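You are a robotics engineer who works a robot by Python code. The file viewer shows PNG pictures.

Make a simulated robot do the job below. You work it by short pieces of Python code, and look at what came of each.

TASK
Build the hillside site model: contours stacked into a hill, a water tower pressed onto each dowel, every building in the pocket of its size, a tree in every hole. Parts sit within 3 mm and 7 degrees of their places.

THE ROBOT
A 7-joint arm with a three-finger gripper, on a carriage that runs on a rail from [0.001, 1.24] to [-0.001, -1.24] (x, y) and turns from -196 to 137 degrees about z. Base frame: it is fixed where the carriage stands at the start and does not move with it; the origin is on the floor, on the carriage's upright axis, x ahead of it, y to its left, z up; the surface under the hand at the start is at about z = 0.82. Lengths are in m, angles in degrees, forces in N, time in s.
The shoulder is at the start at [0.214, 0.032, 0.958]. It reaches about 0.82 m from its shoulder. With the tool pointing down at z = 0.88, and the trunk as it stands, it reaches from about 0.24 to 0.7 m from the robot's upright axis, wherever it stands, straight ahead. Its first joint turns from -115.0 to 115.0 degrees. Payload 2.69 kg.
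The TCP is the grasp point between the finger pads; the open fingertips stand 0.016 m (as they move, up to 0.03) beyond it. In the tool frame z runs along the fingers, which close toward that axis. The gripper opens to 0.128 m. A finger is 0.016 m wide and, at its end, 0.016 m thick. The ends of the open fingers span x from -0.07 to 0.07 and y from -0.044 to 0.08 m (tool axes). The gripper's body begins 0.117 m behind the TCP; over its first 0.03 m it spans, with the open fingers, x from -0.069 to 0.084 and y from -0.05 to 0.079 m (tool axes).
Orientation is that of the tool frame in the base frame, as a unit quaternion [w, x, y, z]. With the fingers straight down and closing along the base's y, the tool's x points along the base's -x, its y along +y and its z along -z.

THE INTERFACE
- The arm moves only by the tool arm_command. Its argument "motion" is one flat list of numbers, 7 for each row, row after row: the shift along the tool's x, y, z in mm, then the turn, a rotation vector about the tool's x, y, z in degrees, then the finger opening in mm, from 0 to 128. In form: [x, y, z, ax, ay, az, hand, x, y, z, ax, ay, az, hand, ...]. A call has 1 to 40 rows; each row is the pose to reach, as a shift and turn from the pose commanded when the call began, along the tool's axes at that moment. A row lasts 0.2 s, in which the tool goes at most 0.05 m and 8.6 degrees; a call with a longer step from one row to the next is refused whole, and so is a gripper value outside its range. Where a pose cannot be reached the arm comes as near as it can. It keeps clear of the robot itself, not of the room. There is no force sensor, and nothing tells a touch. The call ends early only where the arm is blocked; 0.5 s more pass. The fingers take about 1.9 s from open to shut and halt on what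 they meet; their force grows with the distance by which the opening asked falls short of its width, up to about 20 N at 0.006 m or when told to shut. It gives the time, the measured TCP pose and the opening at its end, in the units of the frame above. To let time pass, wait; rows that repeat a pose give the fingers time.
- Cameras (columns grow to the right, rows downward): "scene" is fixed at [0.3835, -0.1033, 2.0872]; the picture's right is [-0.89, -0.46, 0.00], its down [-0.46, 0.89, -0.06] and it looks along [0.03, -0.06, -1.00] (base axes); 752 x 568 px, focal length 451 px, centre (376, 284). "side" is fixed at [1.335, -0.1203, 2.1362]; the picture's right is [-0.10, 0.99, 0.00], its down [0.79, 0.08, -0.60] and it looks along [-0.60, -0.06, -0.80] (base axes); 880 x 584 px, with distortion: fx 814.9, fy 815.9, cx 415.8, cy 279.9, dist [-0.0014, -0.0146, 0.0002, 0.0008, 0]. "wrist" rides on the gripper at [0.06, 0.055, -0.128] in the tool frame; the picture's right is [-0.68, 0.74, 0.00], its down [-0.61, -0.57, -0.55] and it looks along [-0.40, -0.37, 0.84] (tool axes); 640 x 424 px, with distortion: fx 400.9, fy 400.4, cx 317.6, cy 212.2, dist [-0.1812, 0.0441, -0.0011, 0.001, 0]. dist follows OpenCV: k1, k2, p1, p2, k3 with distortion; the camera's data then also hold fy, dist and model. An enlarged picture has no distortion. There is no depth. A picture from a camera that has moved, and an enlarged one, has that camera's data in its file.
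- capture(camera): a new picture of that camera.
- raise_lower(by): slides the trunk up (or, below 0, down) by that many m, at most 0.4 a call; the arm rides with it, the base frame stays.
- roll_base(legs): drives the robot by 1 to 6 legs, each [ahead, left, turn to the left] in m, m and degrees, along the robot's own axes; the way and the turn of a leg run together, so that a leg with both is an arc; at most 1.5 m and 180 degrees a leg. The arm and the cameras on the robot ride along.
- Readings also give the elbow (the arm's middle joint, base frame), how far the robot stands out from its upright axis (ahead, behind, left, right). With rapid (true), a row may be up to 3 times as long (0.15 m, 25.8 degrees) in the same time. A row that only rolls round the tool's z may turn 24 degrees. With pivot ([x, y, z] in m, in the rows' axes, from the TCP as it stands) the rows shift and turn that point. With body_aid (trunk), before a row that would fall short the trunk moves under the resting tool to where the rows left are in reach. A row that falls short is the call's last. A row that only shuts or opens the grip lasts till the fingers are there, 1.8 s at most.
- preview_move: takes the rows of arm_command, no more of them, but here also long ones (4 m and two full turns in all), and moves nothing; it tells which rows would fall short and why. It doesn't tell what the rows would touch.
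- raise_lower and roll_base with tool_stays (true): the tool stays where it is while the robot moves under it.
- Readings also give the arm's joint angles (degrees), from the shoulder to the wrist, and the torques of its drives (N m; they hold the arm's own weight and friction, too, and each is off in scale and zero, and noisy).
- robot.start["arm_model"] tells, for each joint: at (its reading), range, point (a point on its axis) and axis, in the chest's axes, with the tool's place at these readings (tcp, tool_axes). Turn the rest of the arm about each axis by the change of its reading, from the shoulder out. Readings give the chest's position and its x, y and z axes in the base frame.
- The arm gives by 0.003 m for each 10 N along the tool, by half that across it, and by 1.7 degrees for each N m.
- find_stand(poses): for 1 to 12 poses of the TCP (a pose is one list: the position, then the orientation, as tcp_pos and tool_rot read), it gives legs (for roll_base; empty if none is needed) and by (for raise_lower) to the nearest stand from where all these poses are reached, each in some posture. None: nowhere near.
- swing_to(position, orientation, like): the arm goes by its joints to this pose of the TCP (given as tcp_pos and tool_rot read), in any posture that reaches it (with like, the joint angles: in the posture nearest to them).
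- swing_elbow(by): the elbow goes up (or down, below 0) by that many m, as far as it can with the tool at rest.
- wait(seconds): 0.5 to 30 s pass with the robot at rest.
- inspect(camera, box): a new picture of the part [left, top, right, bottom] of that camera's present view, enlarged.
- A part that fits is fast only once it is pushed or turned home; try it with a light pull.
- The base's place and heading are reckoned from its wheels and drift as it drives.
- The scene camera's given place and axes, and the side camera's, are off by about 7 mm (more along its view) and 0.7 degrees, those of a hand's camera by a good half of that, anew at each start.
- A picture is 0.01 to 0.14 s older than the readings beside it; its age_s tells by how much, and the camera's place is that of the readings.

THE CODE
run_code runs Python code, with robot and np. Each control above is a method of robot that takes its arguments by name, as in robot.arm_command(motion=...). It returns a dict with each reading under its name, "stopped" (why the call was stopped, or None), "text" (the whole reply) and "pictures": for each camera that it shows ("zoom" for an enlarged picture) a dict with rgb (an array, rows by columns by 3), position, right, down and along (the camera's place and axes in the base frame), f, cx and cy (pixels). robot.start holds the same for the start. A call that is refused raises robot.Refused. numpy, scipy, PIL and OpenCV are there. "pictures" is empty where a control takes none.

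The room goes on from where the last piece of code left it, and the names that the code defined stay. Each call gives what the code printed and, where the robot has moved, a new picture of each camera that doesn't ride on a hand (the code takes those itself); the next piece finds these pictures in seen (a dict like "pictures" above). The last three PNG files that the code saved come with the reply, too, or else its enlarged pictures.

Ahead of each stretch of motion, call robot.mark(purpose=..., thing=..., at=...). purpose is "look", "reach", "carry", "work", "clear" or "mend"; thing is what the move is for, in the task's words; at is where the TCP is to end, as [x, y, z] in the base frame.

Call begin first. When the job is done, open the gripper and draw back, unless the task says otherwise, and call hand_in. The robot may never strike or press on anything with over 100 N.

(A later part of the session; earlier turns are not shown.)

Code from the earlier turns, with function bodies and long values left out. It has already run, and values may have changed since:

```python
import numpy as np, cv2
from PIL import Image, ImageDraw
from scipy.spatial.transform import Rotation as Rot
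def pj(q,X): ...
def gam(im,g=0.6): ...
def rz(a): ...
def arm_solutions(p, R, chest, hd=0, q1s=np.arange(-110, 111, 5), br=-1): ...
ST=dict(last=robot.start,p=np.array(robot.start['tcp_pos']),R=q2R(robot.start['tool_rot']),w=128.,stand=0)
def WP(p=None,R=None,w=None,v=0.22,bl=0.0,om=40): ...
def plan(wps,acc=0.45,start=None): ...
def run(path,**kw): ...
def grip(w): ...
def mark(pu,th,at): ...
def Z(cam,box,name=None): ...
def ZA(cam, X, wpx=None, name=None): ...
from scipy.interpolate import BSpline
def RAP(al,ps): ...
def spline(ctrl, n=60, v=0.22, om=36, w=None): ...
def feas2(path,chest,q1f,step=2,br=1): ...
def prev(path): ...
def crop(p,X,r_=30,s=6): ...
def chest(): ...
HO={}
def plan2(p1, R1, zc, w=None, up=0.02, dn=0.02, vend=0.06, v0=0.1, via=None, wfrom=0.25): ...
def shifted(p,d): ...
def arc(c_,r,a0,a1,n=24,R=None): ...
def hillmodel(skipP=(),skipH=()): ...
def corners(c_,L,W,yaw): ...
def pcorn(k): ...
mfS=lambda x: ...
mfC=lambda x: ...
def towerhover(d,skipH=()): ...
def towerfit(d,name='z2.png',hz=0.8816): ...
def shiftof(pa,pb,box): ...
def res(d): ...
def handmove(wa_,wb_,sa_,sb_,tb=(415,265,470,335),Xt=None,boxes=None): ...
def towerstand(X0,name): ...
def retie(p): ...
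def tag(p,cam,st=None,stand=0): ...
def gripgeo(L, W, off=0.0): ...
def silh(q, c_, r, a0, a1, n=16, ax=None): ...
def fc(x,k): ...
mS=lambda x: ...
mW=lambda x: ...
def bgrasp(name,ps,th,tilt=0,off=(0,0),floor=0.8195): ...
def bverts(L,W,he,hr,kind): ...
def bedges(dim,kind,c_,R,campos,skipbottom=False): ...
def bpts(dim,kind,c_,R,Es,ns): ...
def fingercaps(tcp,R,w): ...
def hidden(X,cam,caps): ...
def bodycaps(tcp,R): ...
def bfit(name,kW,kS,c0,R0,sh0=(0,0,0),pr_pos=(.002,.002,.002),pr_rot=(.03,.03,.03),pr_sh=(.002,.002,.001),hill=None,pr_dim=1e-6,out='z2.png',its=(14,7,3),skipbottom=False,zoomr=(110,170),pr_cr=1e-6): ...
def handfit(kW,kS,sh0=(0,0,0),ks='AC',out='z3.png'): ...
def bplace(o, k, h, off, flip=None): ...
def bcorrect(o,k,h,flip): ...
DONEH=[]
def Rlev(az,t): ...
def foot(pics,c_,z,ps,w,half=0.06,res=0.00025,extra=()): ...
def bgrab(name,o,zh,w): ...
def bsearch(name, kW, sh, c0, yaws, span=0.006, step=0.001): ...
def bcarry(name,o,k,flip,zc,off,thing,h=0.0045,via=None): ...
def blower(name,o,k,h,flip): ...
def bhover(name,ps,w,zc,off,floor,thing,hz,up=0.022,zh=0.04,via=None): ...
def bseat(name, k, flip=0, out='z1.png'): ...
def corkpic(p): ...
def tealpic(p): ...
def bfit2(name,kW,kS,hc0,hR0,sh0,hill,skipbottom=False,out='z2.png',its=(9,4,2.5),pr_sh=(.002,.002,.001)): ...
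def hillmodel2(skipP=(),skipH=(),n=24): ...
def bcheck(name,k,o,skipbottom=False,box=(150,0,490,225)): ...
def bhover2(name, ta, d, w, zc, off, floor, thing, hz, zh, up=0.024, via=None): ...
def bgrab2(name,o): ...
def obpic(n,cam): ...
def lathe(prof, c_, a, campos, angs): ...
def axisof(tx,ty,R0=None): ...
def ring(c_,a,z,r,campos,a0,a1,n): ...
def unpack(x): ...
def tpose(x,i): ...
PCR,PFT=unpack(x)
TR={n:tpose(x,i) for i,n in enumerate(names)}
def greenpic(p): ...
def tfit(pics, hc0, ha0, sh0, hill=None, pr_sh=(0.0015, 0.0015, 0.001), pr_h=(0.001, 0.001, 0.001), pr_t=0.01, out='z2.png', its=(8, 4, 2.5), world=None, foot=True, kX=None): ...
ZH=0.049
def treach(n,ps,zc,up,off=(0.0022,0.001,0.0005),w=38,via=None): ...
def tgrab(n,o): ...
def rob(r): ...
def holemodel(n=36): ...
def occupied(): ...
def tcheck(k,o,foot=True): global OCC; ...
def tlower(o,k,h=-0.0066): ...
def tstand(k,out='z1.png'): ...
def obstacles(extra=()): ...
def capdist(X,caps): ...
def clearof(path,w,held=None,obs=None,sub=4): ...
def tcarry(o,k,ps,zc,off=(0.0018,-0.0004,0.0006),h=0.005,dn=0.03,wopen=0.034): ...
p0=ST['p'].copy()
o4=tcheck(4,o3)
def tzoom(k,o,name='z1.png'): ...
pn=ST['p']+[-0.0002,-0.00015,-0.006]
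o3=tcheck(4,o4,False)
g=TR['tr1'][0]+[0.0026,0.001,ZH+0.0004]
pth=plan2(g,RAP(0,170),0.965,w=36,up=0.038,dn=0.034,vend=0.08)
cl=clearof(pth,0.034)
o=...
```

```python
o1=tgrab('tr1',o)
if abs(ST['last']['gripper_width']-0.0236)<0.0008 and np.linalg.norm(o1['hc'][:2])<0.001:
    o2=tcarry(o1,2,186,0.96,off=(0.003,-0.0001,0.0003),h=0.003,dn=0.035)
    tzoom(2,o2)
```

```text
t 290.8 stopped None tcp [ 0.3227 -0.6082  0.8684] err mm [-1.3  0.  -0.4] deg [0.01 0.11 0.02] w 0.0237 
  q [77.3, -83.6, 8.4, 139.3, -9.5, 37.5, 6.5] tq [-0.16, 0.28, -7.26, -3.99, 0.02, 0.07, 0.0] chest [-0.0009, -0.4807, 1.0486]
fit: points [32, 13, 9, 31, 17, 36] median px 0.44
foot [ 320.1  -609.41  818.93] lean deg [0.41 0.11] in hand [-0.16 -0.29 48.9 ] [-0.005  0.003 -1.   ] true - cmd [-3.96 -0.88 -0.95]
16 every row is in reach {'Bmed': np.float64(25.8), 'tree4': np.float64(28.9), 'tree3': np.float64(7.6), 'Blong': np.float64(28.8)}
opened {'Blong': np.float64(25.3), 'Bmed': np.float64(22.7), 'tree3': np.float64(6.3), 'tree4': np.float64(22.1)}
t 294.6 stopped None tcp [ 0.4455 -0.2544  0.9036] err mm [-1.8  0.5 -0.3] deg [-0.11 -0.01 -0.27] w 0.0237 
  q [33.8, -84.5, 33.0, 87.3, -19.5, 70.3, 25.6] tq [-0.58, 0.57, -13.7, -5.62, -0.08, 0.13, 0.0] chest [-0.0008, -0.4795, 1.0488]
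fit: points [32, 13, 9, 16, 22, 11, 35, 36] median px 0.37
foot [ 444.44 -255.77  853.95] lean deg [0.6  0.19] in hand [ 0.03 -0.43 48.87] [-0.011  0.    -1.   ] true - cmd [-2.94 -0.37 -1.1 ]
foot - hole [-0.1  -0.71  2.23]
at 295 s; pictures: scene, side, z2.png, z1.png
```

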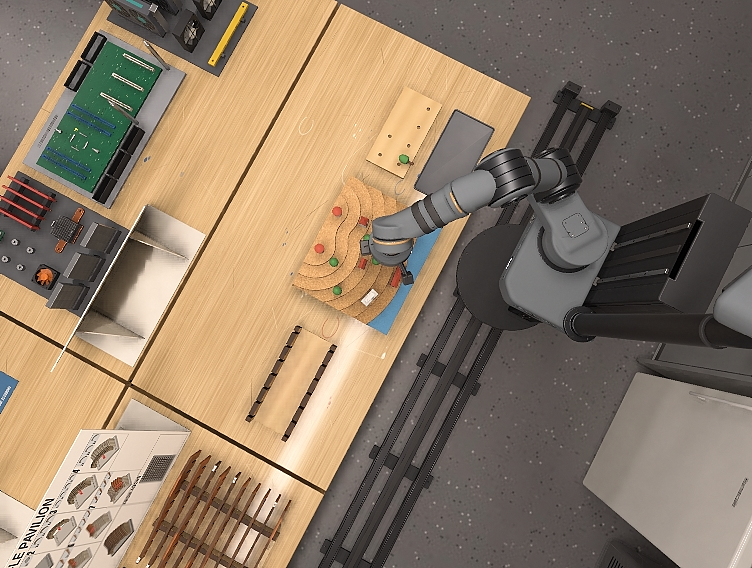

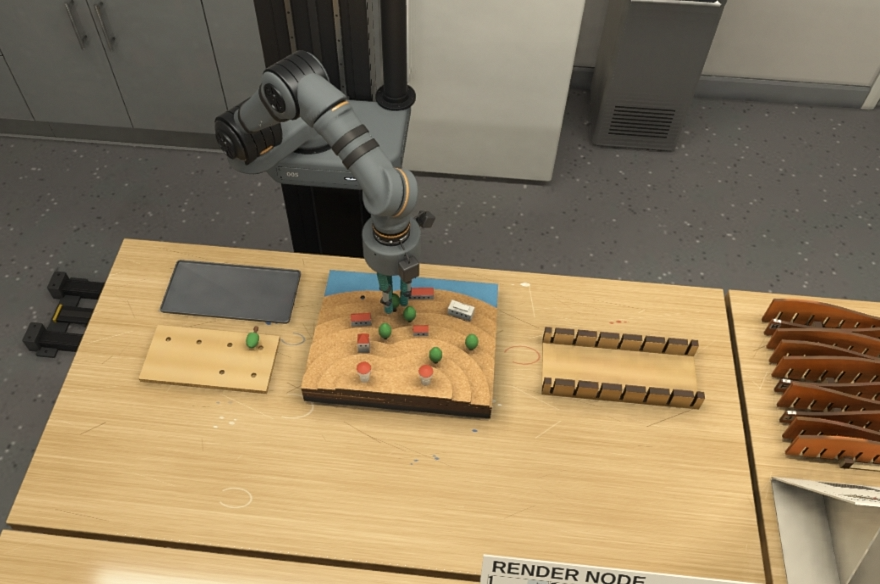

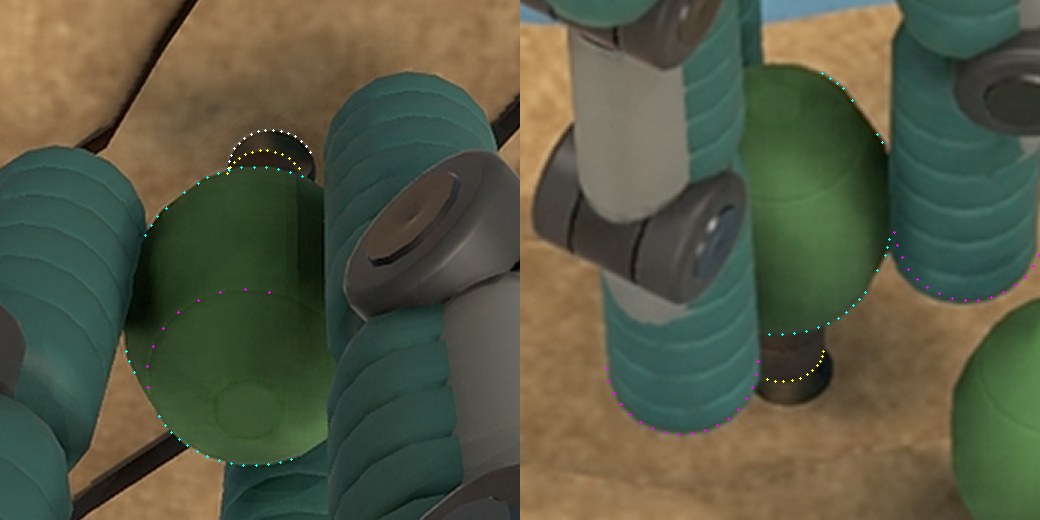

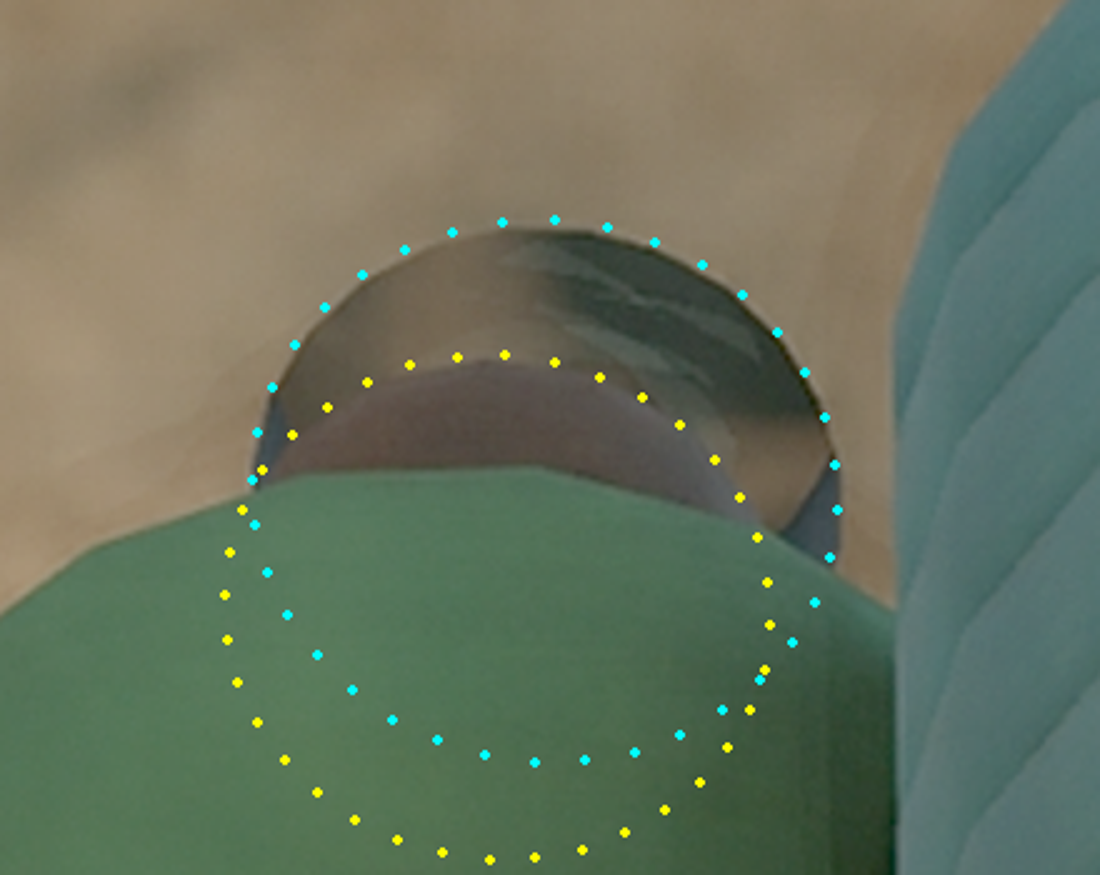

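```python
def tlower2(o,k):
    d=HO[k]+[0,0,-0.0008]-o['c']; pn=ST['p']+d
    r=run([(pn-[0,0,d[2]*0.55],ST['R'],0),(pn,ST['R'],0)]); n=tcheck(k,o); e=n['c']-HO[k]
    if np.linalg.norm(e[:2])>0.0007: tzoom(k,n); return n,False
    pn=ST['p']-e*[0.8,0.8,1]+[0,0,-0.0062]; dz=ST['p'][2]-pn[2]
    r=run([(pn+[0,0,h_],ST['R'],0) for h_ in (dz-0.0008,dz*0.55,dz*0.2,0)]); return tcheck(k,n,False),True
o3,ok=tlower2(o2,2); print(ok)
```

```text
t 295.3 stopped None tcp [ 0.4465 -0.254   0.9   ] err mm [-1.   0.2 -0.9] deg [-0.11 -0.01 -0.27] w 0.0237 
  q [33.8, -84.6, 33.3, 87.4, -19.3, 69.8, 25.7] tq [0.25, -0.03, -14.0, -5.1, 0.09, -0.04, 0.06] chest [-0.0008, -0.4795, 1.0488]
fit: points [32, 13, 9, 14, 22, 10, 35, 36] median px 0.48
foot [ 444.77 -255.15  851.75] lean deg [ 0.68 -0.03] in hand [-0.07 -0.42 49.13] [-0.011 -0.003 -1.   ] true - cmd [-2.75 -0.49 -0.01]
foot - hole [ 0.23 -0.09  0.03]
t 296.3 stopped None tcp [ 0.4455 -0.2547  0.8944] err mm [-1.8 -0.6 -0.3] deg [-0.11 -0.01 -0.27] w 0.0237 
  q [34.2, -85.0, 33.9, 87.8, -18.9, 68.5, 26.2] tq [-0.07, -0.2, -13.52, -4.83, 0.12, -0.01, 0.06] chest [-0.0009, -0.4796, 1.0489]
fit: points [31, 9, 9, 23, 29, 36] median px 0.47
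foot [ 444.38 -254.79  845.9 ] lean deg [ 0.79 -0.  ] in hand [ 0.02 -0.3  48.87] [-0.012 -0.003 -1.   ] true - cmd [-2.84 -0.29  0.11]
foot - hole [-0.16  0.27 -5.82]
True
at 296 s; pictures: scene, side, z2.png
```

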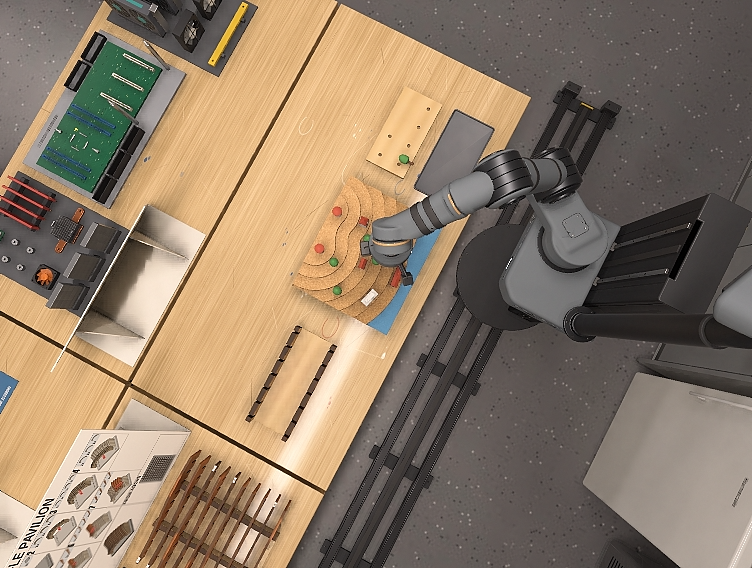

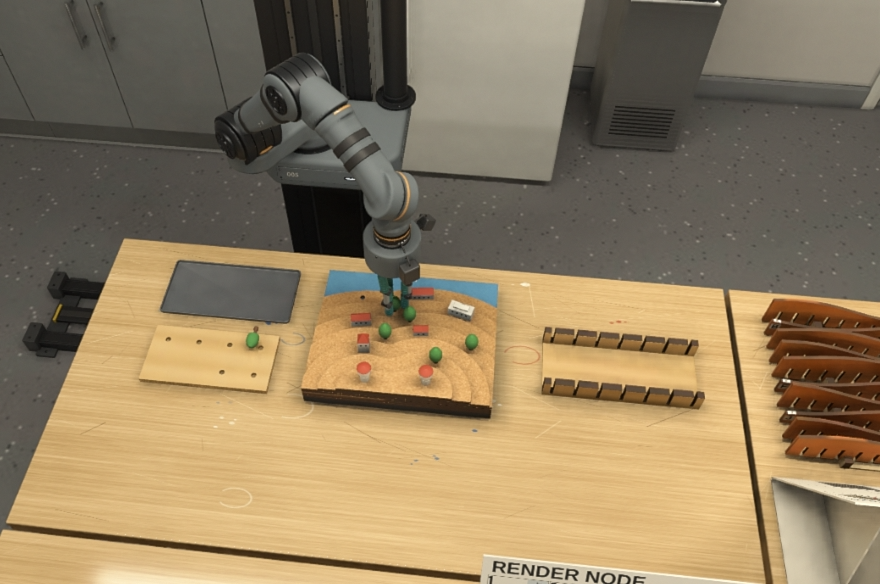

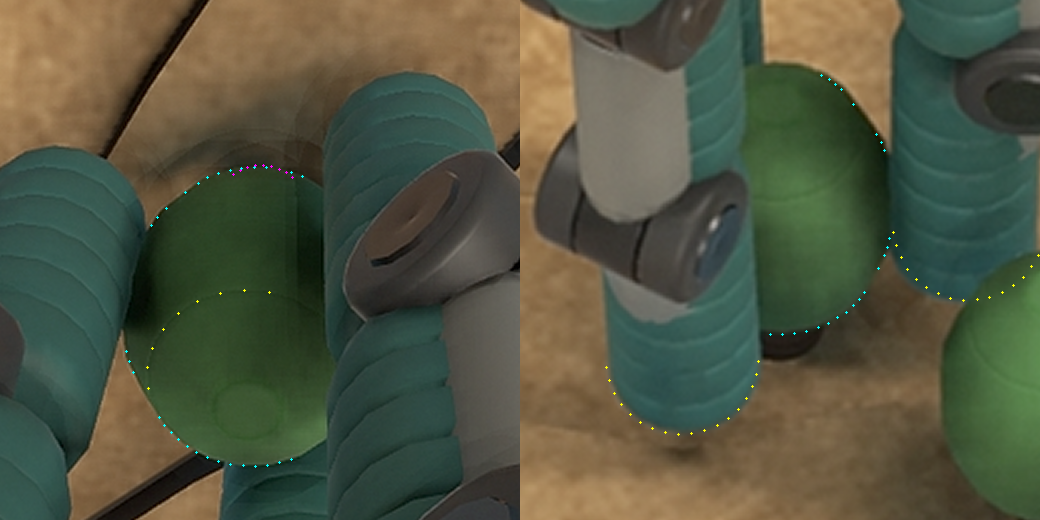

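```python
poly=np.vstack([PCR[:,::-1],(PCR[::-1,::-1]*[-1,1])])*1000   # (lateral, along)
def pdist(P):
    best=1e9
    for A,B in zip(poly,np.roll(poly,-1,0)):
        d=B-A; t=np.clip((P-A)@d/(d@d),0,1); best=min(best,np.linalg.norm(P-A-t*d))
    return best
from scipy.optimize import fsolve
x=[0,31.7,22.2]
for th in (0,1,2,4,6,8,10,14,18,24,30):
    f=lambda x:[pdist(np.array(x[:2])+x[2]*np.array([np.cos(np.radians(a+th)),np.sin(np.radians(a+th))]))-8 for a in (90,-30,210)]
    x=fsolve(f,x); print(th,np.round(x,2))
# postures
def R6pick(top,tau):
    a=np.array([0.999,-0.05,0]); a/=np.linalg.norm(a); az=np.degrees(np.arctan2(a[1],a[0]))
    Q=Rot.from_rotvec(np.cross([0,0,1],a)*np.radians(tau)).as_matrix()
    return Q@RAP(0,az+{'A':90,'B':-30,'C':210}[top])
def R6place(top,az,t): return Rlev(az,t)@rz({'A':0,'B':120,'C':-120}[top])
print(R6pick('A',5))
for top in 'ABC':
    Rp=R6pick(top,4); print(top,'pick',[np.round(q).astype(int).tolist() for m,q in arm_solutions(np.array([0.54,-0.515,0.865]),Rp,chest(),br=1) if q[0] in (0,50)])
    for az in (-40,-25,-10):
        R=R6place(top,az,4); p=HO[1]+[0,0,0.026]-R[:,2]*0.022
        for br in (1,-1):
            s=arm_solutions(p,R,chest(),br=br); m,q=max(s,key=lambda x:x[0]); print('   az',az,'br',br,round(m),np.round(q).astype(int).tolist(),'cam dir',np.round(R@[0.06,0.055,0],3))
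```

```text
0 [-0.   31.83 22.18]
1 [-0.09 31.83 22.18]
2 [-0.19 31.83 22.19]
4 [-0.38 31.84 22.23]
6 [-0.6  31.86 22.27]
8 [-0.86 31.89 22.31]
10 [-1.14 31.84 22.32]
14 [-1.63 31.39 22.34]
18 [-1.88 30.73 22.22]
24 [-1.92 30.1  21.9 ]
30 [-1.71 29.99 21.6 ]
[[ 0.05    0.9949 -0.087 ]
 [ 0.9987 -0.0498  0.0044]
 [ 0.     -0.0872 -0.9962]]
A pick [[0, 6, 27, 110, -15, 55, 72], [50, -62, 37, 90, -17, 67, 86]]
   az -40 br 1 42 [-5, -90, 69, 105, -80, 110, -130] cam dir [0.042 0.043 0.055]
   az -40 br -1 17 [-95, 41, 68, 130, 125, -102, 140] cam dir [0.042 0.043 0.055]
   az -25 br 1 30 [0, -104, 67, 117, -82, 100, -117] cam dir [0.029 0.053 0.055]
   az -25 br -1 12 [-25, -80, 68, 133, 152, -86, 132] cam dir [0.029 0.053 0.055]
   az -10 br 1 17 [5, -118, 68, 130, -86, 92, -103] cam dir [0.014 0.058 0.055]
   az -10 br -1 16 [5, -118, 68, 130, 148, -92, 132] cam dir [0.014 0.058 0.055]
B pick [[0, 6, 27, 110, -15, 55, -168], [50, -62, 37, 90, -17, 67, -154]]
   az -40 br 1 42 [-5, -90, 69, 105, -80, 110, -10] cam dir [-0.049 -0.061  0.024]
   az -40 br -1 17 [-95, 41, 68, 130, 125, -102, -100] cam dir [-0.049 -0.061  0.024]
   az -25 br 1 30 [0, -104, 67, 117, -82, 100, 3] cam dir [-0.031 -0.071  0.024]
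   az -25 br -1 12 [-25, -80, 68, 133, 152, -86, -108] cam dir [-0.031 -0.071  0.024]
   az -10 br 1 17 [5, -118, 68, 130, -86, 92, 17] cam dir [-0.012 -0.077  0.024]
   az -10 br -1 16 [5, -118, 68, 130, 148, -92, -108] cam dir [-0.012 -0.077  0.024]
C pick [[0, 6, 27, 110, -15, 55, -48], [50, -62, 37, 90, -17, 67, -34]]
   az -40 br 1 42 [-5, -90, 69, 105, -80, 110, 110] cam dir [ 0.007  0.017 -0.079]
   az -40 br -1 17 [-95, 41, 68, 130, 125, -102, 20] cam dir [ 0.007  0.017 -0.079]
   az -25 br 1 30 [0, -104, 67, 117, -82, 100, 123] cam dir [ 0.002  0.018 -0.079]
   az -25 br -1 12 [-25, -80, 68, 133, 152, -86, 12] cam dir [ 0.002  0.018 -0.079]
   az -10 br 1 17 [5, -118, 68, 130, -86, 92, 137] cam dir [-0.002  0.018 -0.079]
   az -10 br -1 16 [5, -118, 68, 130, 148, -92, 12] cam dir [-0.002  0.018 -0.079]
at 296 s; pictures: none, as the robot has not moved
```

```python
mark('clear','tree',ST['p']+[0,0,0.04]); grip(34); DONEH.append(2)
TAU=3; c6,a6=TR['tr6']; a6=a6*[1,1,0]; a6/=np.linalg.norm(a6); AZ6=np.degrees(np.arctan2(a6[1],a6[0]))
Rp6=RAP(-TAU,90+AZ6); print(np.round(Rp6-R6pick('A',TAU),3).max(), np.abs(RAP(90-TAU,60)-Rlev(-30,TAU)).max())
g6=c6+a6*0.0311-Rp6[:,2]*0.0212+[0.002,0.001,0.0005]; print(g6)
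pA=plan2(g6+[0,0,0.016],Rp6,0.955,w=40,up=0.036,dn=0.01,vend=0.08); print(len(pA),clearof(pA,0.034))
for az in (-40,-30,-20):
    R=Rlev(az,TAU); p=HO[1]+[0.002,0,0.0258]-R[:,2]*0.0212; P_=ST['p'],ST['R']; ST['p'],ST['R']=p+[0,0,0.04],R
    print(az,clearof([(p,R,0)],0.037,sub=8)); ST['p'],ST['R']=P_
AZP=-30; Rh6=Rlev(AZP,TAU); h6=HO[1]+[0.002,0,0.0318+0.006]-Rh6[:,2]*0.0212; print(h6)
ctrl=[[*g6,-TAU,90+AZ6],[*(g6+[0,0,0.05]),-TAU,90+AZ6],[0.53,-0.50,0.97,0,130],[0.49,-0.44,0.98,10,230],[0.45,-0.38,0.98,25,320],[0.42,-0.34,0.98,55,385],[*h6[:2],0.96,80,450+AZP-4],[*h6[:2],0.92,90-TAU,450+AZP],[*h6,90-TAU,450+AZP]]
pB=plan(spline(ctrl,w=0,om=41),start=(g6,Rp6)) if False else None
P_=ST['p'],ST['R']; ST['p'],ST['R']=g6,Rp6; pB=plan(spline(ctrl,w=0,om=41)); print(len(pB),clearof(pB,0.028)); ST['p'],ST['R']=P_
feas2(pB,chest(),lambda f:50-50*f,3)
print(prev(pA[1::2]+[(g6,Rp6,40)]+pB[::-1][::2][::-1]))
```

```text
t 296.8 stopped None tcp [ 0.4454 -0.2547  0.8943] err mm [-1.9 -0.6 -0.4] deg [-0.22 -0.13 -0.04] w 0.0338 
  q [34.2, -85.1, 33.9, 87.8, -18.9, 68.5, 26.3] tq [-0.17, 0.19, -14.1, -5.28, 0.02, 0.05, 0.01] chest [-0.0009, -0.4795, 1.0488]
-0.0 2.220446049250313e-16
[ 0.5399 -0.5145  0.8652]
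18 {'Blong': np.float64(25.1), 'Bmed': np.float64(23.4), 'tree3': np.float64(6.1), 'tree4': np.float64(22.1), 'tree2': np.float64(2.8)}
-40 {'Blong': np.float64(3.9), 'Bmed': np.float64(29.3), 'tree2': np.float64(17.6)}
-30 {'Blong': np.float64(15.4), 'tree2': np.float64(24.7)}
-20 {'Blong': np.float64(28.3), 'tree2': np.float64(28.1)}
[ 0.4002 -0.3109  0.8845]
47 {'tree2': np.float64(28.1), 'Blong': np.float64(24.3)}
0 [ 0.54  -0.514  0.874] wrist [ 0.55 -0.51  1.15] q1 -80.0 90.0 m 53 [ 50. -62.  35.  91. -17.  66.  86.]
3 [ 0.535 -0.507  0.933] wrist [ 0.54 -0.5   1.21] q1 -80.0 85.0 m 44 [ 45. -58.  26.  91. -21.  75.  65.]
6 [ 0.527 -0.496  0.955] wrist [ 0.53 -0.5   1.24] q1 -85.0 90.0 m 40 [ 45. -60.  22.  93. -21.  76.  42.]
9 [ 0.519 -0.483  0.967] wrist [ 0.51 -0.5   1.25] q1 -90.0 90.0 m 35 [ 40. -54.  17.  98. -19.  75.  17.]
12 [ 0.51  -0.47   0.973] wrist [ 0.51 -0.49  1.25] q1 -90.0 90.0 m 32 [ 35. -48.  14. 101. -16.  75. -10.]
15 [ 0.5   -0.455  0.976] wrist [ 0.52 -0.49  1.25] q1 -85.0 90.0 m 33 [ 35. -49.  15.  99. -14.  80. -36.]
18 [ 0.49  -0.44   0.978] wrist [ 0.53 -0.48  1.25] q1 -85.0 80.0 m 35 [ 30. -44.  17.  97. -16.  87. -62.]
21 [ 0.48  -0.425  0.979] wrist [ 0.55 -0.45  1.25] q1 -80.0 75.0 m 38 [ 25. -41.  20.  93. -21.  95. -86.]
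24 [ 0.47 -0.41  0.98] wrist [ 0.56 -0.4   1.25] q1 -80.0 65.0 m 43 [  25.  -47.   25.   86.  -28.  105. -108.]
27 [ 0.459 -0.394  0.98 ] wrist [ 0.56 -0.34  1.24] q1 -75.0 50.0 m 44 [  20.  -49.   28.   82.  -38.  114. -128.]
30 [ 0.449 -0.379  0.98 ] wrist [ 0.53 -0.27  1.22] q1 -95.0 40.0 m 27 [  15.  -53.   31.   80.  -48.  120. -145.]
33 [ 0.438 -0.364  0.98 ] wrist [ 0.48 -0.2   1.2 ] q1 -105.0 30.0 m 14 [  15.  -65.   35.   79.  -60.  125. -158.]
36 [ 0.428 -0.35   0.978] wrist [ 0.4  -0.14  1.17] q1 -90.0 40.0 m 11 [  10.  -73.   35.   88.  -67.  122. -161.]
39 [ 0.417 -0.335  0.974] wrist [ 0.3  -0.12  1.11] q1 -105.0 55.0 m 14 [  10.  -87.   38.   97.  -75.  118. -158.]
42 [ 0.406 -0.319  0.96 ] wrist [ 0.2  -0.14  1.04] q1 -105.0 40.0 m 27 [   5.  -97.   44.  111.  -81.  112. -145.]
45 [ 0.4   -0.311  0.893] wrist [ 0.16 -0.17  0.91] q1 -105.0 40.0 m 33 [   0. -101.   65.  114.  -83.  106. -125.]
46 [ 0.4   -0.311  0.884] wrist [ 0.16 -0.17  0.9 ] q1 -105.0 40.0 m 34 [   0. -101.   66.  113.  -83.  106. -124.]
every row is in reach
at 297 s; pictures: scene, side
```

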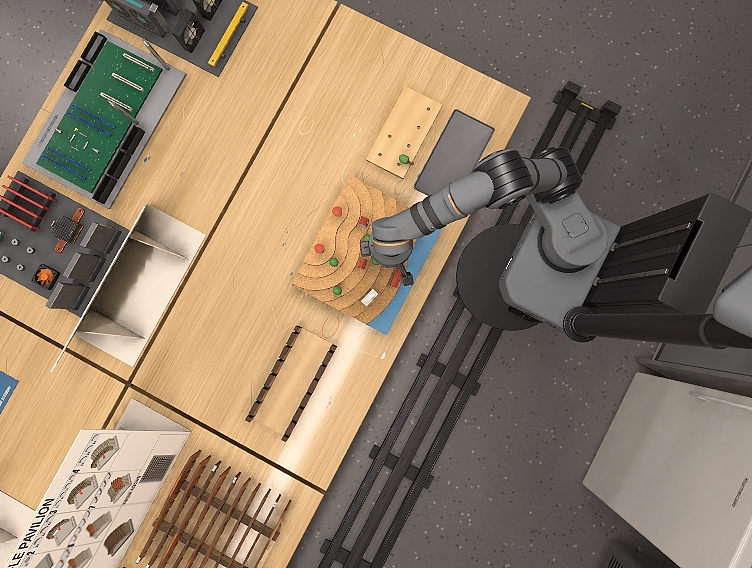

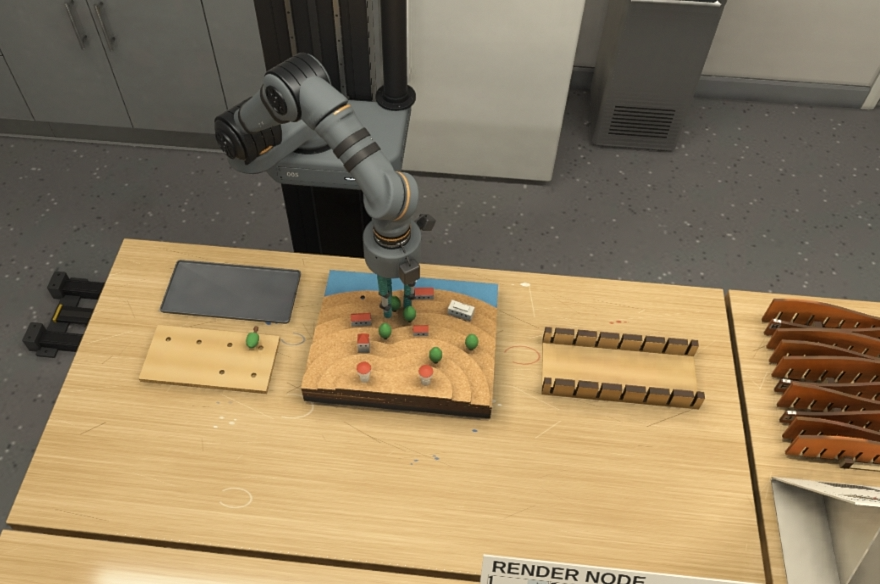

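```python
mark('reach','lying tree',g6); r=run(pA)
kW=Z('wrist',[170,40,470,238]); kS=ZA('side',c6+a6*0.025); Rt=np.array(kW['R']); off=np.array([-0.002,-0.001,-0.0005]); sh=ST['p']+off-np.array(kW['tcp'])
o=tfit([kW,kS],Rt.T@(c6-ST['p']-off),Rt.T@a6,sh,pr_h=(.002,.002,.001),pr_t=0.02,its=(12,6,2.5))
print('axis',o['a'],'point 31.1 in hand',(o['hc']+o['ha']*0.0311)*1000)
x=tstand(2)
```

```text
t 300.8 stopped None tcp [ 0.5376 -0.5148  0.8801] err mm [-2.3 -0.3 -1.1] deg [-0.39  0.25  0.19] w 0.0394 
  q [54.4, -67.6, 36.8, 86.6, -18.7, 70.2, 86.1] tq [0.34, -0.36, -14.86, -4.82, 0.06, 0.01, 0.06] chest [-0.0015, -0.4804, 1.0508]
fit: points [48, 17, 4, 37, 15, 38] median px 0.26
foot [ 505.67 -514.03  843.26] lean deg [57.19 -3.23] in hand [ -0.31 -30.29  38.9 ] [-0.01   0.999 -0.036] true - cmd [-1.78 -0.53 -0.83]
axis [ 0.9982 -0.0564 -0.0201] point 31.1 in hand [-0.6077  0.7916 37.7805]
fit: points [45, 13, 45, 14] median px 0.36
hole 2 seat error mm [-0.47 -0.48 -0.27] lean deg [0.44 1.64]
at 301 s; pictures: scene, side, z2.png, z1.png
```

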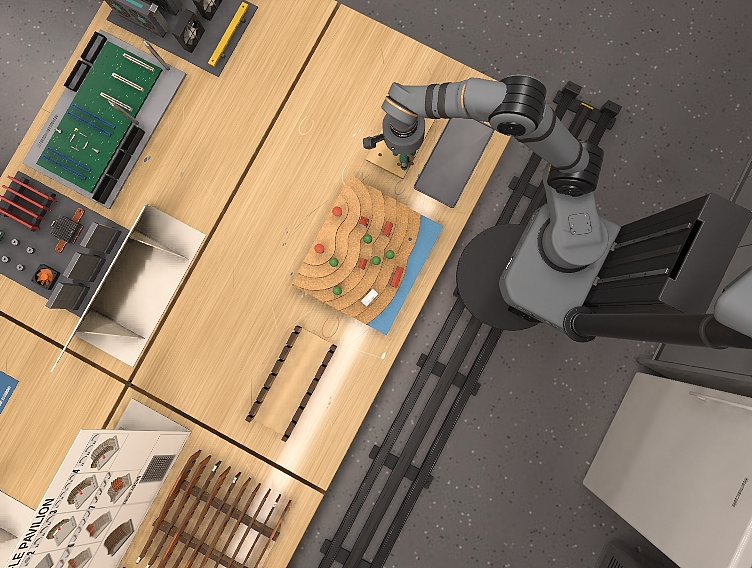

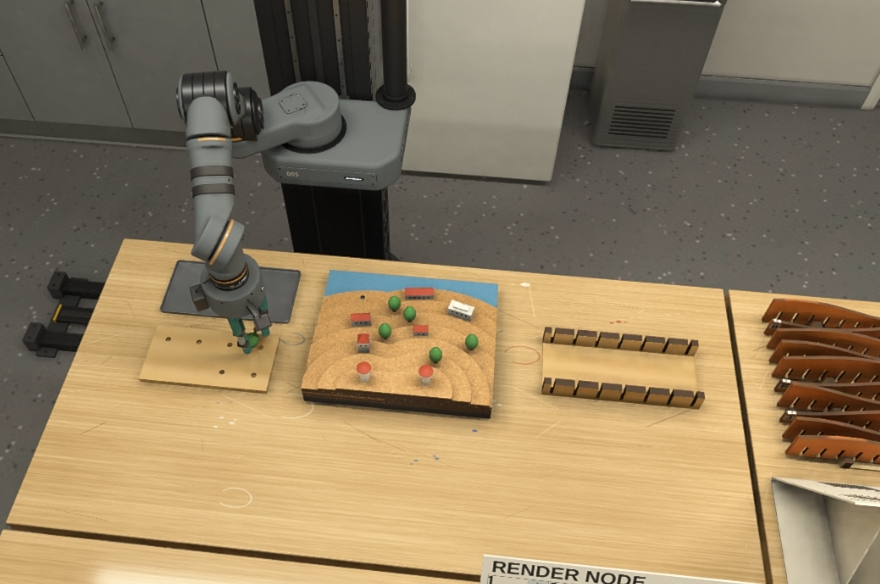

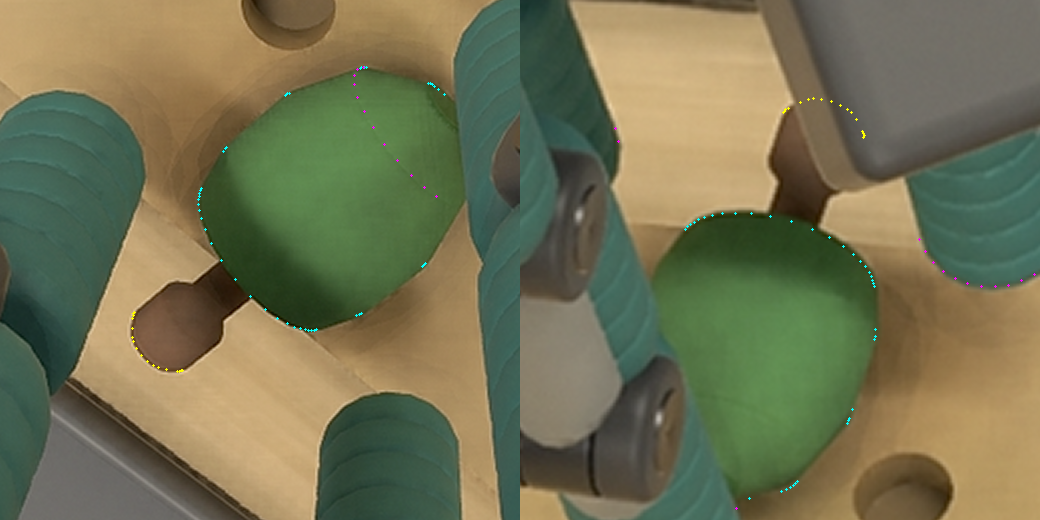

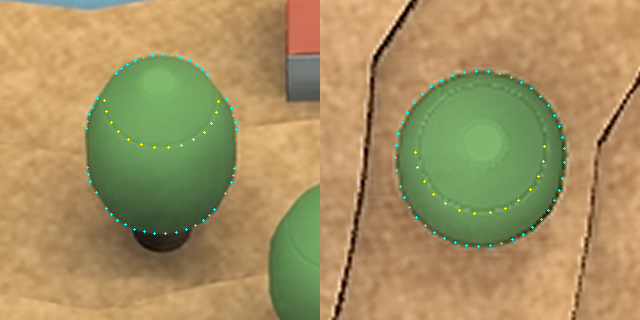

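```python
e=o['hc']+o['ha']*0.0311-[0,-0.0001,0.0215]; pn=ST['p']+o['Rh']@e; print((pn-ST['p'])*1000)
mid=pn+[0,0,0.008]
r=run(plan([WP(mid,v=0.06,bl=0.004),WP(pn,v=0.04)])+[(pn,ST['R'],40)])
kW=Z('wrist',[170,40,470,238]); kS=ZA('side',c6+a6*0.025); sh=ST['p']+o['off']-np.array(kW['tcp'])
ob=tfit([kW,kS],o['hc']-e,o['ha'],sh,pr_h=(.001,.001,.001),pr_t=0.02); p31=ob['hc']+ob['ha']*0.0311; print('point 31.1 in hand',p31*1000)
if abs(p31[0])<0.0008 and -0.0007<p31[1]<0.0012 and p31[2]<0.0232:
    r=grip(0); kW=Z('wrist',[170,40,470,238]); kS=ZA('side',c6+a6*0.025); sh=ST['p']+ob['off']-np.array(kW['tcp'])
    o1=tfit([kW,kS],ob['hc']-[0,0.0007,0],ob['ha'],sh,pr_h=(.001,.001,.001),pr_t=0.03,its=(12,6,2.5))
```

```text
[ -0.0572  -0.6972 -16.3012]
t 301.7 stopped None tcp [ 0.5385 -0.5147  0.8648] err mm [-1.3  0.5 -0.1] deg [-0.39  0.25  0.19] w 0.0394 
  q [55.0, -68.2, 38.5, 87.4, -17.6, 67.1, 87.2] tq [0.3, -0.26, -14.96, -4.81, 0.09, 0.03, 0.05] chest [-0.0014, -0.4805, 1.0508]
fit: points [46, 11, 4, 37, 8, 38] median px 0.27
foot [ 504.92 -514.4   841.9 ] lean deg [57.18 -3.4 ] in hand [ -0.06 -31.12  24.02] [-0.012  0.999 -0.035] true - cmd [-2.48 -0.55 -0.79]
point 31.1 in hand [-0.4374 -0.045  22.945 ]
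t 302.5 stopped None tcp [ 0.5384 -0.5147  0.865 ] err mm [-1.4  0.5  0.1] deg [ 0.   -0.16  0.1 ] w 0.0273 
  q [55.5, -68.7, 38.3, 87.9, -17.2, 66.2, 87.3] tq [-0.41, 0.23, -14.58, -5.02, 0.01, 0.15, 0.01] chest [-0.0016, -0.4805, 1.0508]
fit: points [26, 0, 2, 24, 0, 36] median px 0.27
foot [ 503.17 -514.71  841.11] lean deg [57.2  -3.23] in hand [ -0.69 -33.12  24.16] [-0.009  0.998 -0.059] true - cmd [-2.36 -0.46 -1.32]
at 303 s; pictures: scene, side, z2.png
```

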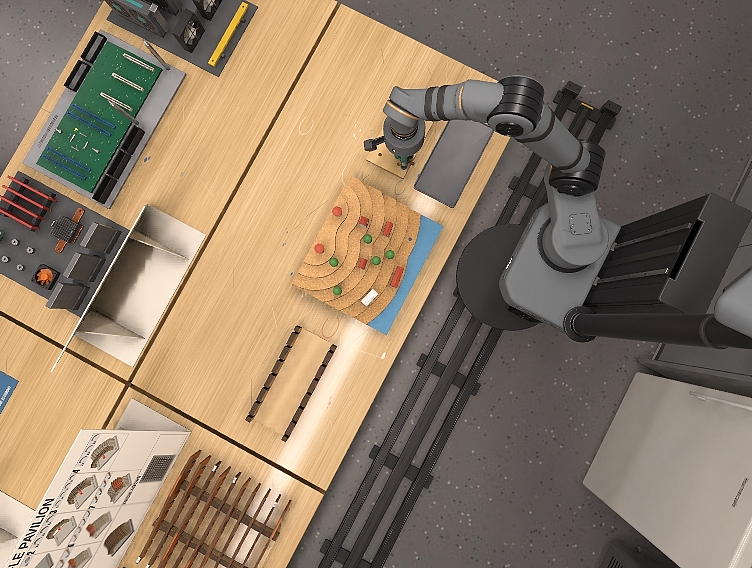

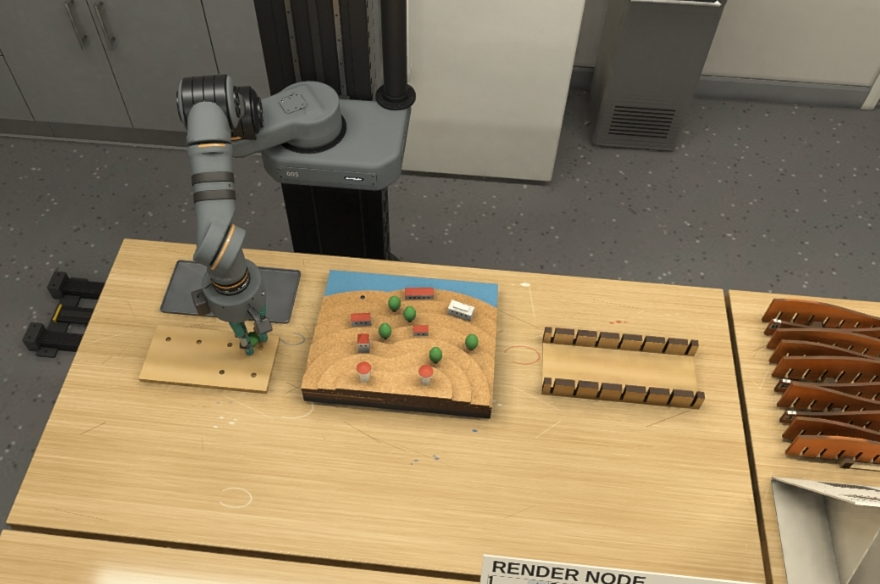

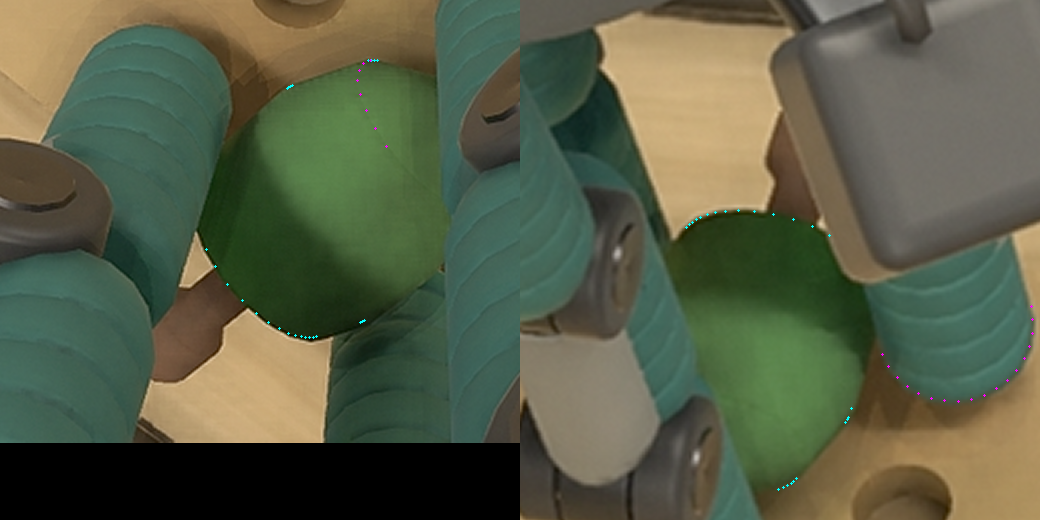

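```python
AZP=-27; Rh6=Rlev(AZP,3.2); hc6=np.array([-0.0004,-0.0326,0.0236]); h6=HO[1]+[0.003,0,0.008]-Rh6@hc6; print(h6)
def turnpath(p1,R1,zc,lead=0.0,n=70,sgn=None,bow=(0,0)):
    p0,R0=ST['p'],ST['R']; ax=np.cross(R0[:,2],R1[:,2]); ang=np.arccos(R0[:,2]@R1[:,2]); ax=ax/np.linalg.norm(ax)*ang
    th=Rot.from_matrix((Rot.from_rotvec(ax).as_matrix()@R0).T@R1).as_rotvec()[2]; th=th-np.sign(th)*2*np.pi
    s0=p0+[0,0,0.02]; s1=p1+[0,0,0.025]
    C=np.array([s0,[*p0[:2],zc-0.02],[*((p0*0.7+p1*0.3)[:2]+bow),zc],[*((p0*0.3+p1*0.7)[:2]+bow),zc],[*p1[:2],zc-0.02],s1]); t=np.concatenate([[0]*3,np.linspace(0,1,len(C)-2),[1]*3]); S=BSpline(t,C,3)
    W=[WP(s0,v=0.1)]
    for u in np.linspace(0,1,n+1)[1:]:
        f=np.clip((u-0.03)/0.92,0,1); g=np.clip((f-lead)/(1-lead),0,1); g=g*g*(3-2*g)*0.5+g*0.5
        W.append(WP(S(u),Rot.from_rotvec(ax*g).as_matrix()@R0@rz(np.degrees(th)*f),om=41))
    return plan(W+[WP(p1,R1,v=0.05)]),np.degrees(th)
for lead in (0.15,0.4):
    pB,th=turnpath(h6,Rh6,0.98,lead); print('lead',lead,len(pB),th,clearof(pB,0.028,(hc6,np.array([0,0.998,-0.056])))); feas2(pB,chest(),lambda f:55-55*f,4); print(prev(pB))
```

```text
[ 0.4004 -0.3112  0.8874]
lead 0.15 52 -334.6654747212748 {'tree2': np.float64(29.3), 'Blong': np.float64(28.3)}
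0 [ 0.54  -0.515  0.874] wrist [ 0.55 -0.52  1.15] q1 -80.0 90.0 m 56 [ 55. -68.  38.  86. -18.  69.  86.]
4 [ 0.538 -0.513  0.917] wrist [ 0.55 -0.51  1.2 ] q1 -80.0 85.0 m 50 [ 50. -63.  32.  86. -21.  76.  74.]
8 [ 0.53  -0.5    0.951] wrist [ 0.54 -0.5   1.23] q1 -80.0 85.0 m 44 [ 45. -59.  26.  88. -22.  82.  41.]
12 [ 0.517 -0.481  0.967] wrist [ 0.51 -0.47  1.25] q1 -90.0 90.0 m 36 [ 40. -58.  18.  96. -24.  77.  17.]
16 [ 0.502 -0.459  0.974] wrist [ 0.46 -0.43  1.25] q1 -105.0 105.0 m 30 [ 40. -68.  12. 105. -30.  69.   2.]
20 [ 0.487 -0.437  0.978] wrist [ 0.4  -0.39  1.24] q1 -105.0 95.0 m 24 [ 35. -75.   6. 116. -41.  63.  -6.]
24 [ 0.472 -0.416  0.979] wrist [ 0.34 -0.34  1.22] q1 -105.0 85.0 m 22 [ 30. -85.   4. 124. -57.  65. -12.]
28 [ 0.458 -0.395  0.978] wrist [ 0.29 -0.3   1.18] q1 -105.0 70.0 m 17 [ 25. -95.   8. 130. -71.  73. -22.]
32 [ 0.443 -0.374  0.976] wrist [ 0.24 -0.27  1.13] q1 -105.0 55.0 m 16 [  20. -103.   17.  131.  -79.   84.  -38.]
36 [ 0.428 -0.352  0.971] wrist [ 0.2  -0.23  1.08] q1 -5.0 45.0 m 17 [  15. -107.   29.  130.  -83.   94.  -60.]
40 [ 0.415 -0.332  0.961] wrist [ 0.17 -0.21  1.03] q1 -15.0 40.0 m 21 [  10. -108.   41.  126.  -85.  102.  -87.]
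44 [ 0.405 -0.317  0.943] wrist [ 0.16 -0.19  0.97] q1 -25.0 35.0 m 25 [  10. -110.   53.  118.  -88.  109. -118.]
48 [ 0.4   -0.311  0.915] wrist [ 0.15 -0.18  0.93] q1 -105.0 35.0 m 28 [   5. -107.   61.  116.  -86.  108. -127.]
51 [ 0.4   -0.311  0.887] wrist [ 0.15 -0.18  0.9 ] q1 -105.0 35.0 m 31 [   0. -102.   66.  116.  -83.  103. -121.]
every row is in reach
lead 0.4 53 -334.6654747212748 {'tree2': np.float64(29.3), 'Blong': np.float64(28.3)}
0 [ 0.54  -0.515  0.874] wrist [ 0.55 -0.52  1.15] q1 -80.0 90.0 m 56 [ 55. -68.  38.  86. -18.  69.  86.]
4 [ 0.538 -0.513  0.917] wrist [ 0.55 -0.51  1.2 ] q1 -80.0 85.0 m 50 [ 50. -63.  32.  87. -21.  76.  74.]
8 [ 0.53  -0.501  0.951] wrist [ 0.54 -0.5   1.23] q1 -80.0 85.0 m 44 [ 45. -59.  26.  88. -22.  82.  41.]
12 [ 0.517 -0.481  0.967] wrist [ 0.53 -0.48  1.25] q1 -85.0 85.0 m 40 [ 40. -56.  22.  91. -23.  83.  11.]
16 [ 0.501 -0.459  0.974] wrist [ 0.52 -0.46  1.25] q1 -90.0 85.0 m 38 [ 40. -60.  20.  93. -23.  84. -18.]
20 [ 0.486 -0.436  0.978] wrist [ 0.5  -0.43  1.26] q1 -100.0 90.0 m 33 [ 35. -59.  15.  98. -23.  81. -45.]
24 [ 0.471 -0.415  0.979] wrist [ 0.44 -0.39  1.26] q1 -105.0 100.0 m 25 [ 30. -65.   7. 110. -29.  71. -56.]
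28 [ 0.457 -0.394  0.978] wrist [ 0.37 -0.34  1.24] q1 -105.0 85.0 m 21 [ 25. -76.   3. 121. -45.  66. -57.]
32 [ 0.444 -0.374  0.976] wrist [ 0.29 -0.29  1.2 ] q1 -105.0 70.0 m 19 [ 20. -90.   6. 128. -64.  72. -57.]
36 [ 0.43  -0.354  0.971] wrist [ 0.23 -0.25  1.14] q1 -105.0 55.0 m 17 [  15. -101.   17.  130.  -75.   84.  -66.]
40 [ 0.417 -0.335  0.963] wrist [ 0.19 -0.22  1.07] q1 -10.0 45.0 m 22 [  15. -109.   33.  125.  -82.   97.  -87.]
44 [ 0.406 -0.32   0.948] wrist [ 0.16 -0.19  0.99] q1 -25.0 40.0 m 26 [  10. -109.   48.  120.  -86.  106. -111.]
48 [ 0.401 -0.313  0.928] wrist [ 0.15 -0.19  0.94] q1 -35.0 35.0 m 29 [   5. -106.   58.  118.  -86.  109. -128.]
52 [ 0.4   -0.311  0.887] wrist [ 0.15 -0.18  0.9 ] q1 -105.0 35.0 m 31 [   0. -102.   66.  116.  -83.  103. -121.]
every row is in reach
at 303 s; pictures: scene, side
```

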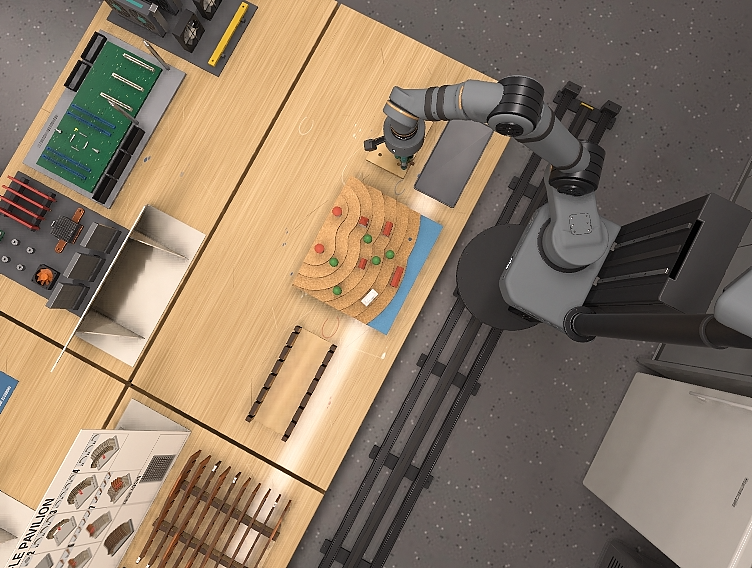

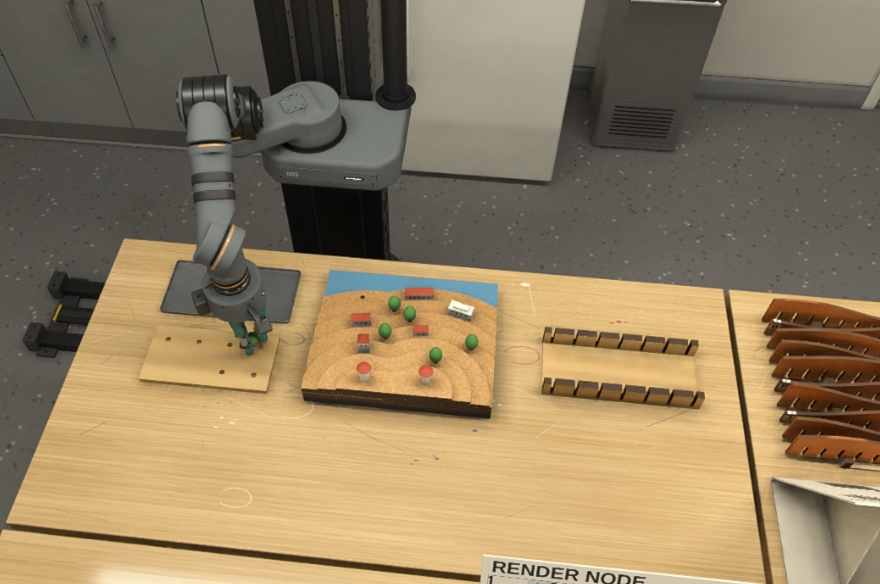

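```python
pB,th=turnpath(h6,Rh6,0.98,0.3); t_=prev(pB); print(len(pB),t_)
if 'every row is in reach' in t_:
    mark('carry','lying tree, stood upright into the last hole',h6-[0,0,0.014]); r=run(pB)
    kW=Z('wrist',[170,40,470,238]); kS=ZA('side',HO[1]+[0,0,0.025]); kC=ZA('scene',HO[1]+[0,0,0.025]); kX=Z('wrist',[0,0,640,424])
    Image.fromarray(np.hstack([gam(crop(kS,HO[1]+[0,0,0.025],140,2),0.7),gam(crop(kC,HO[1]+[0,0,0.025],140,2),0.7)])).save('z1.png'); Image.fromarray(np.hstack([gam(np.asarray(k_['rgb']).astype(np.uint8),0.7)[:420] for k_ in (kW,kX)])).save('z3.png')
```

```text
52 every row is in reach
t 311.0 stopped None tcp [ 0.417  -0.3354  0.9658] err mm [-0.8  1.3  1.6] deg [-0.21 -0.14 -0.02] w 0.0271 
  q [13.4, -109.1, 34.9, 125.5, -83.2, 98.7, -83.3] tq [0.17, 0.01, -10.84, -1.95, -0.48, 1.1, 0.05] chest [0.0005, -0.4814, 1.0486]
t 313.8 stopped None tcp [ 0.3987 -0.3095  0.8874] err mm [-1.7  1.7 -0. ] deg [0.07 0.26 0.22] w 0.0271 
  q [-4.2, -98.9, 63.9, 120.4, -81.6, 100.9, -118.0] tq [0.17, -0.18, -11.92, 0.54, 0.16, 1.53, 0.01] chest [-0.0008, -0.4807, 1.0447]
at 314 s; pictures: scene, side, z1.png, z3.png
```

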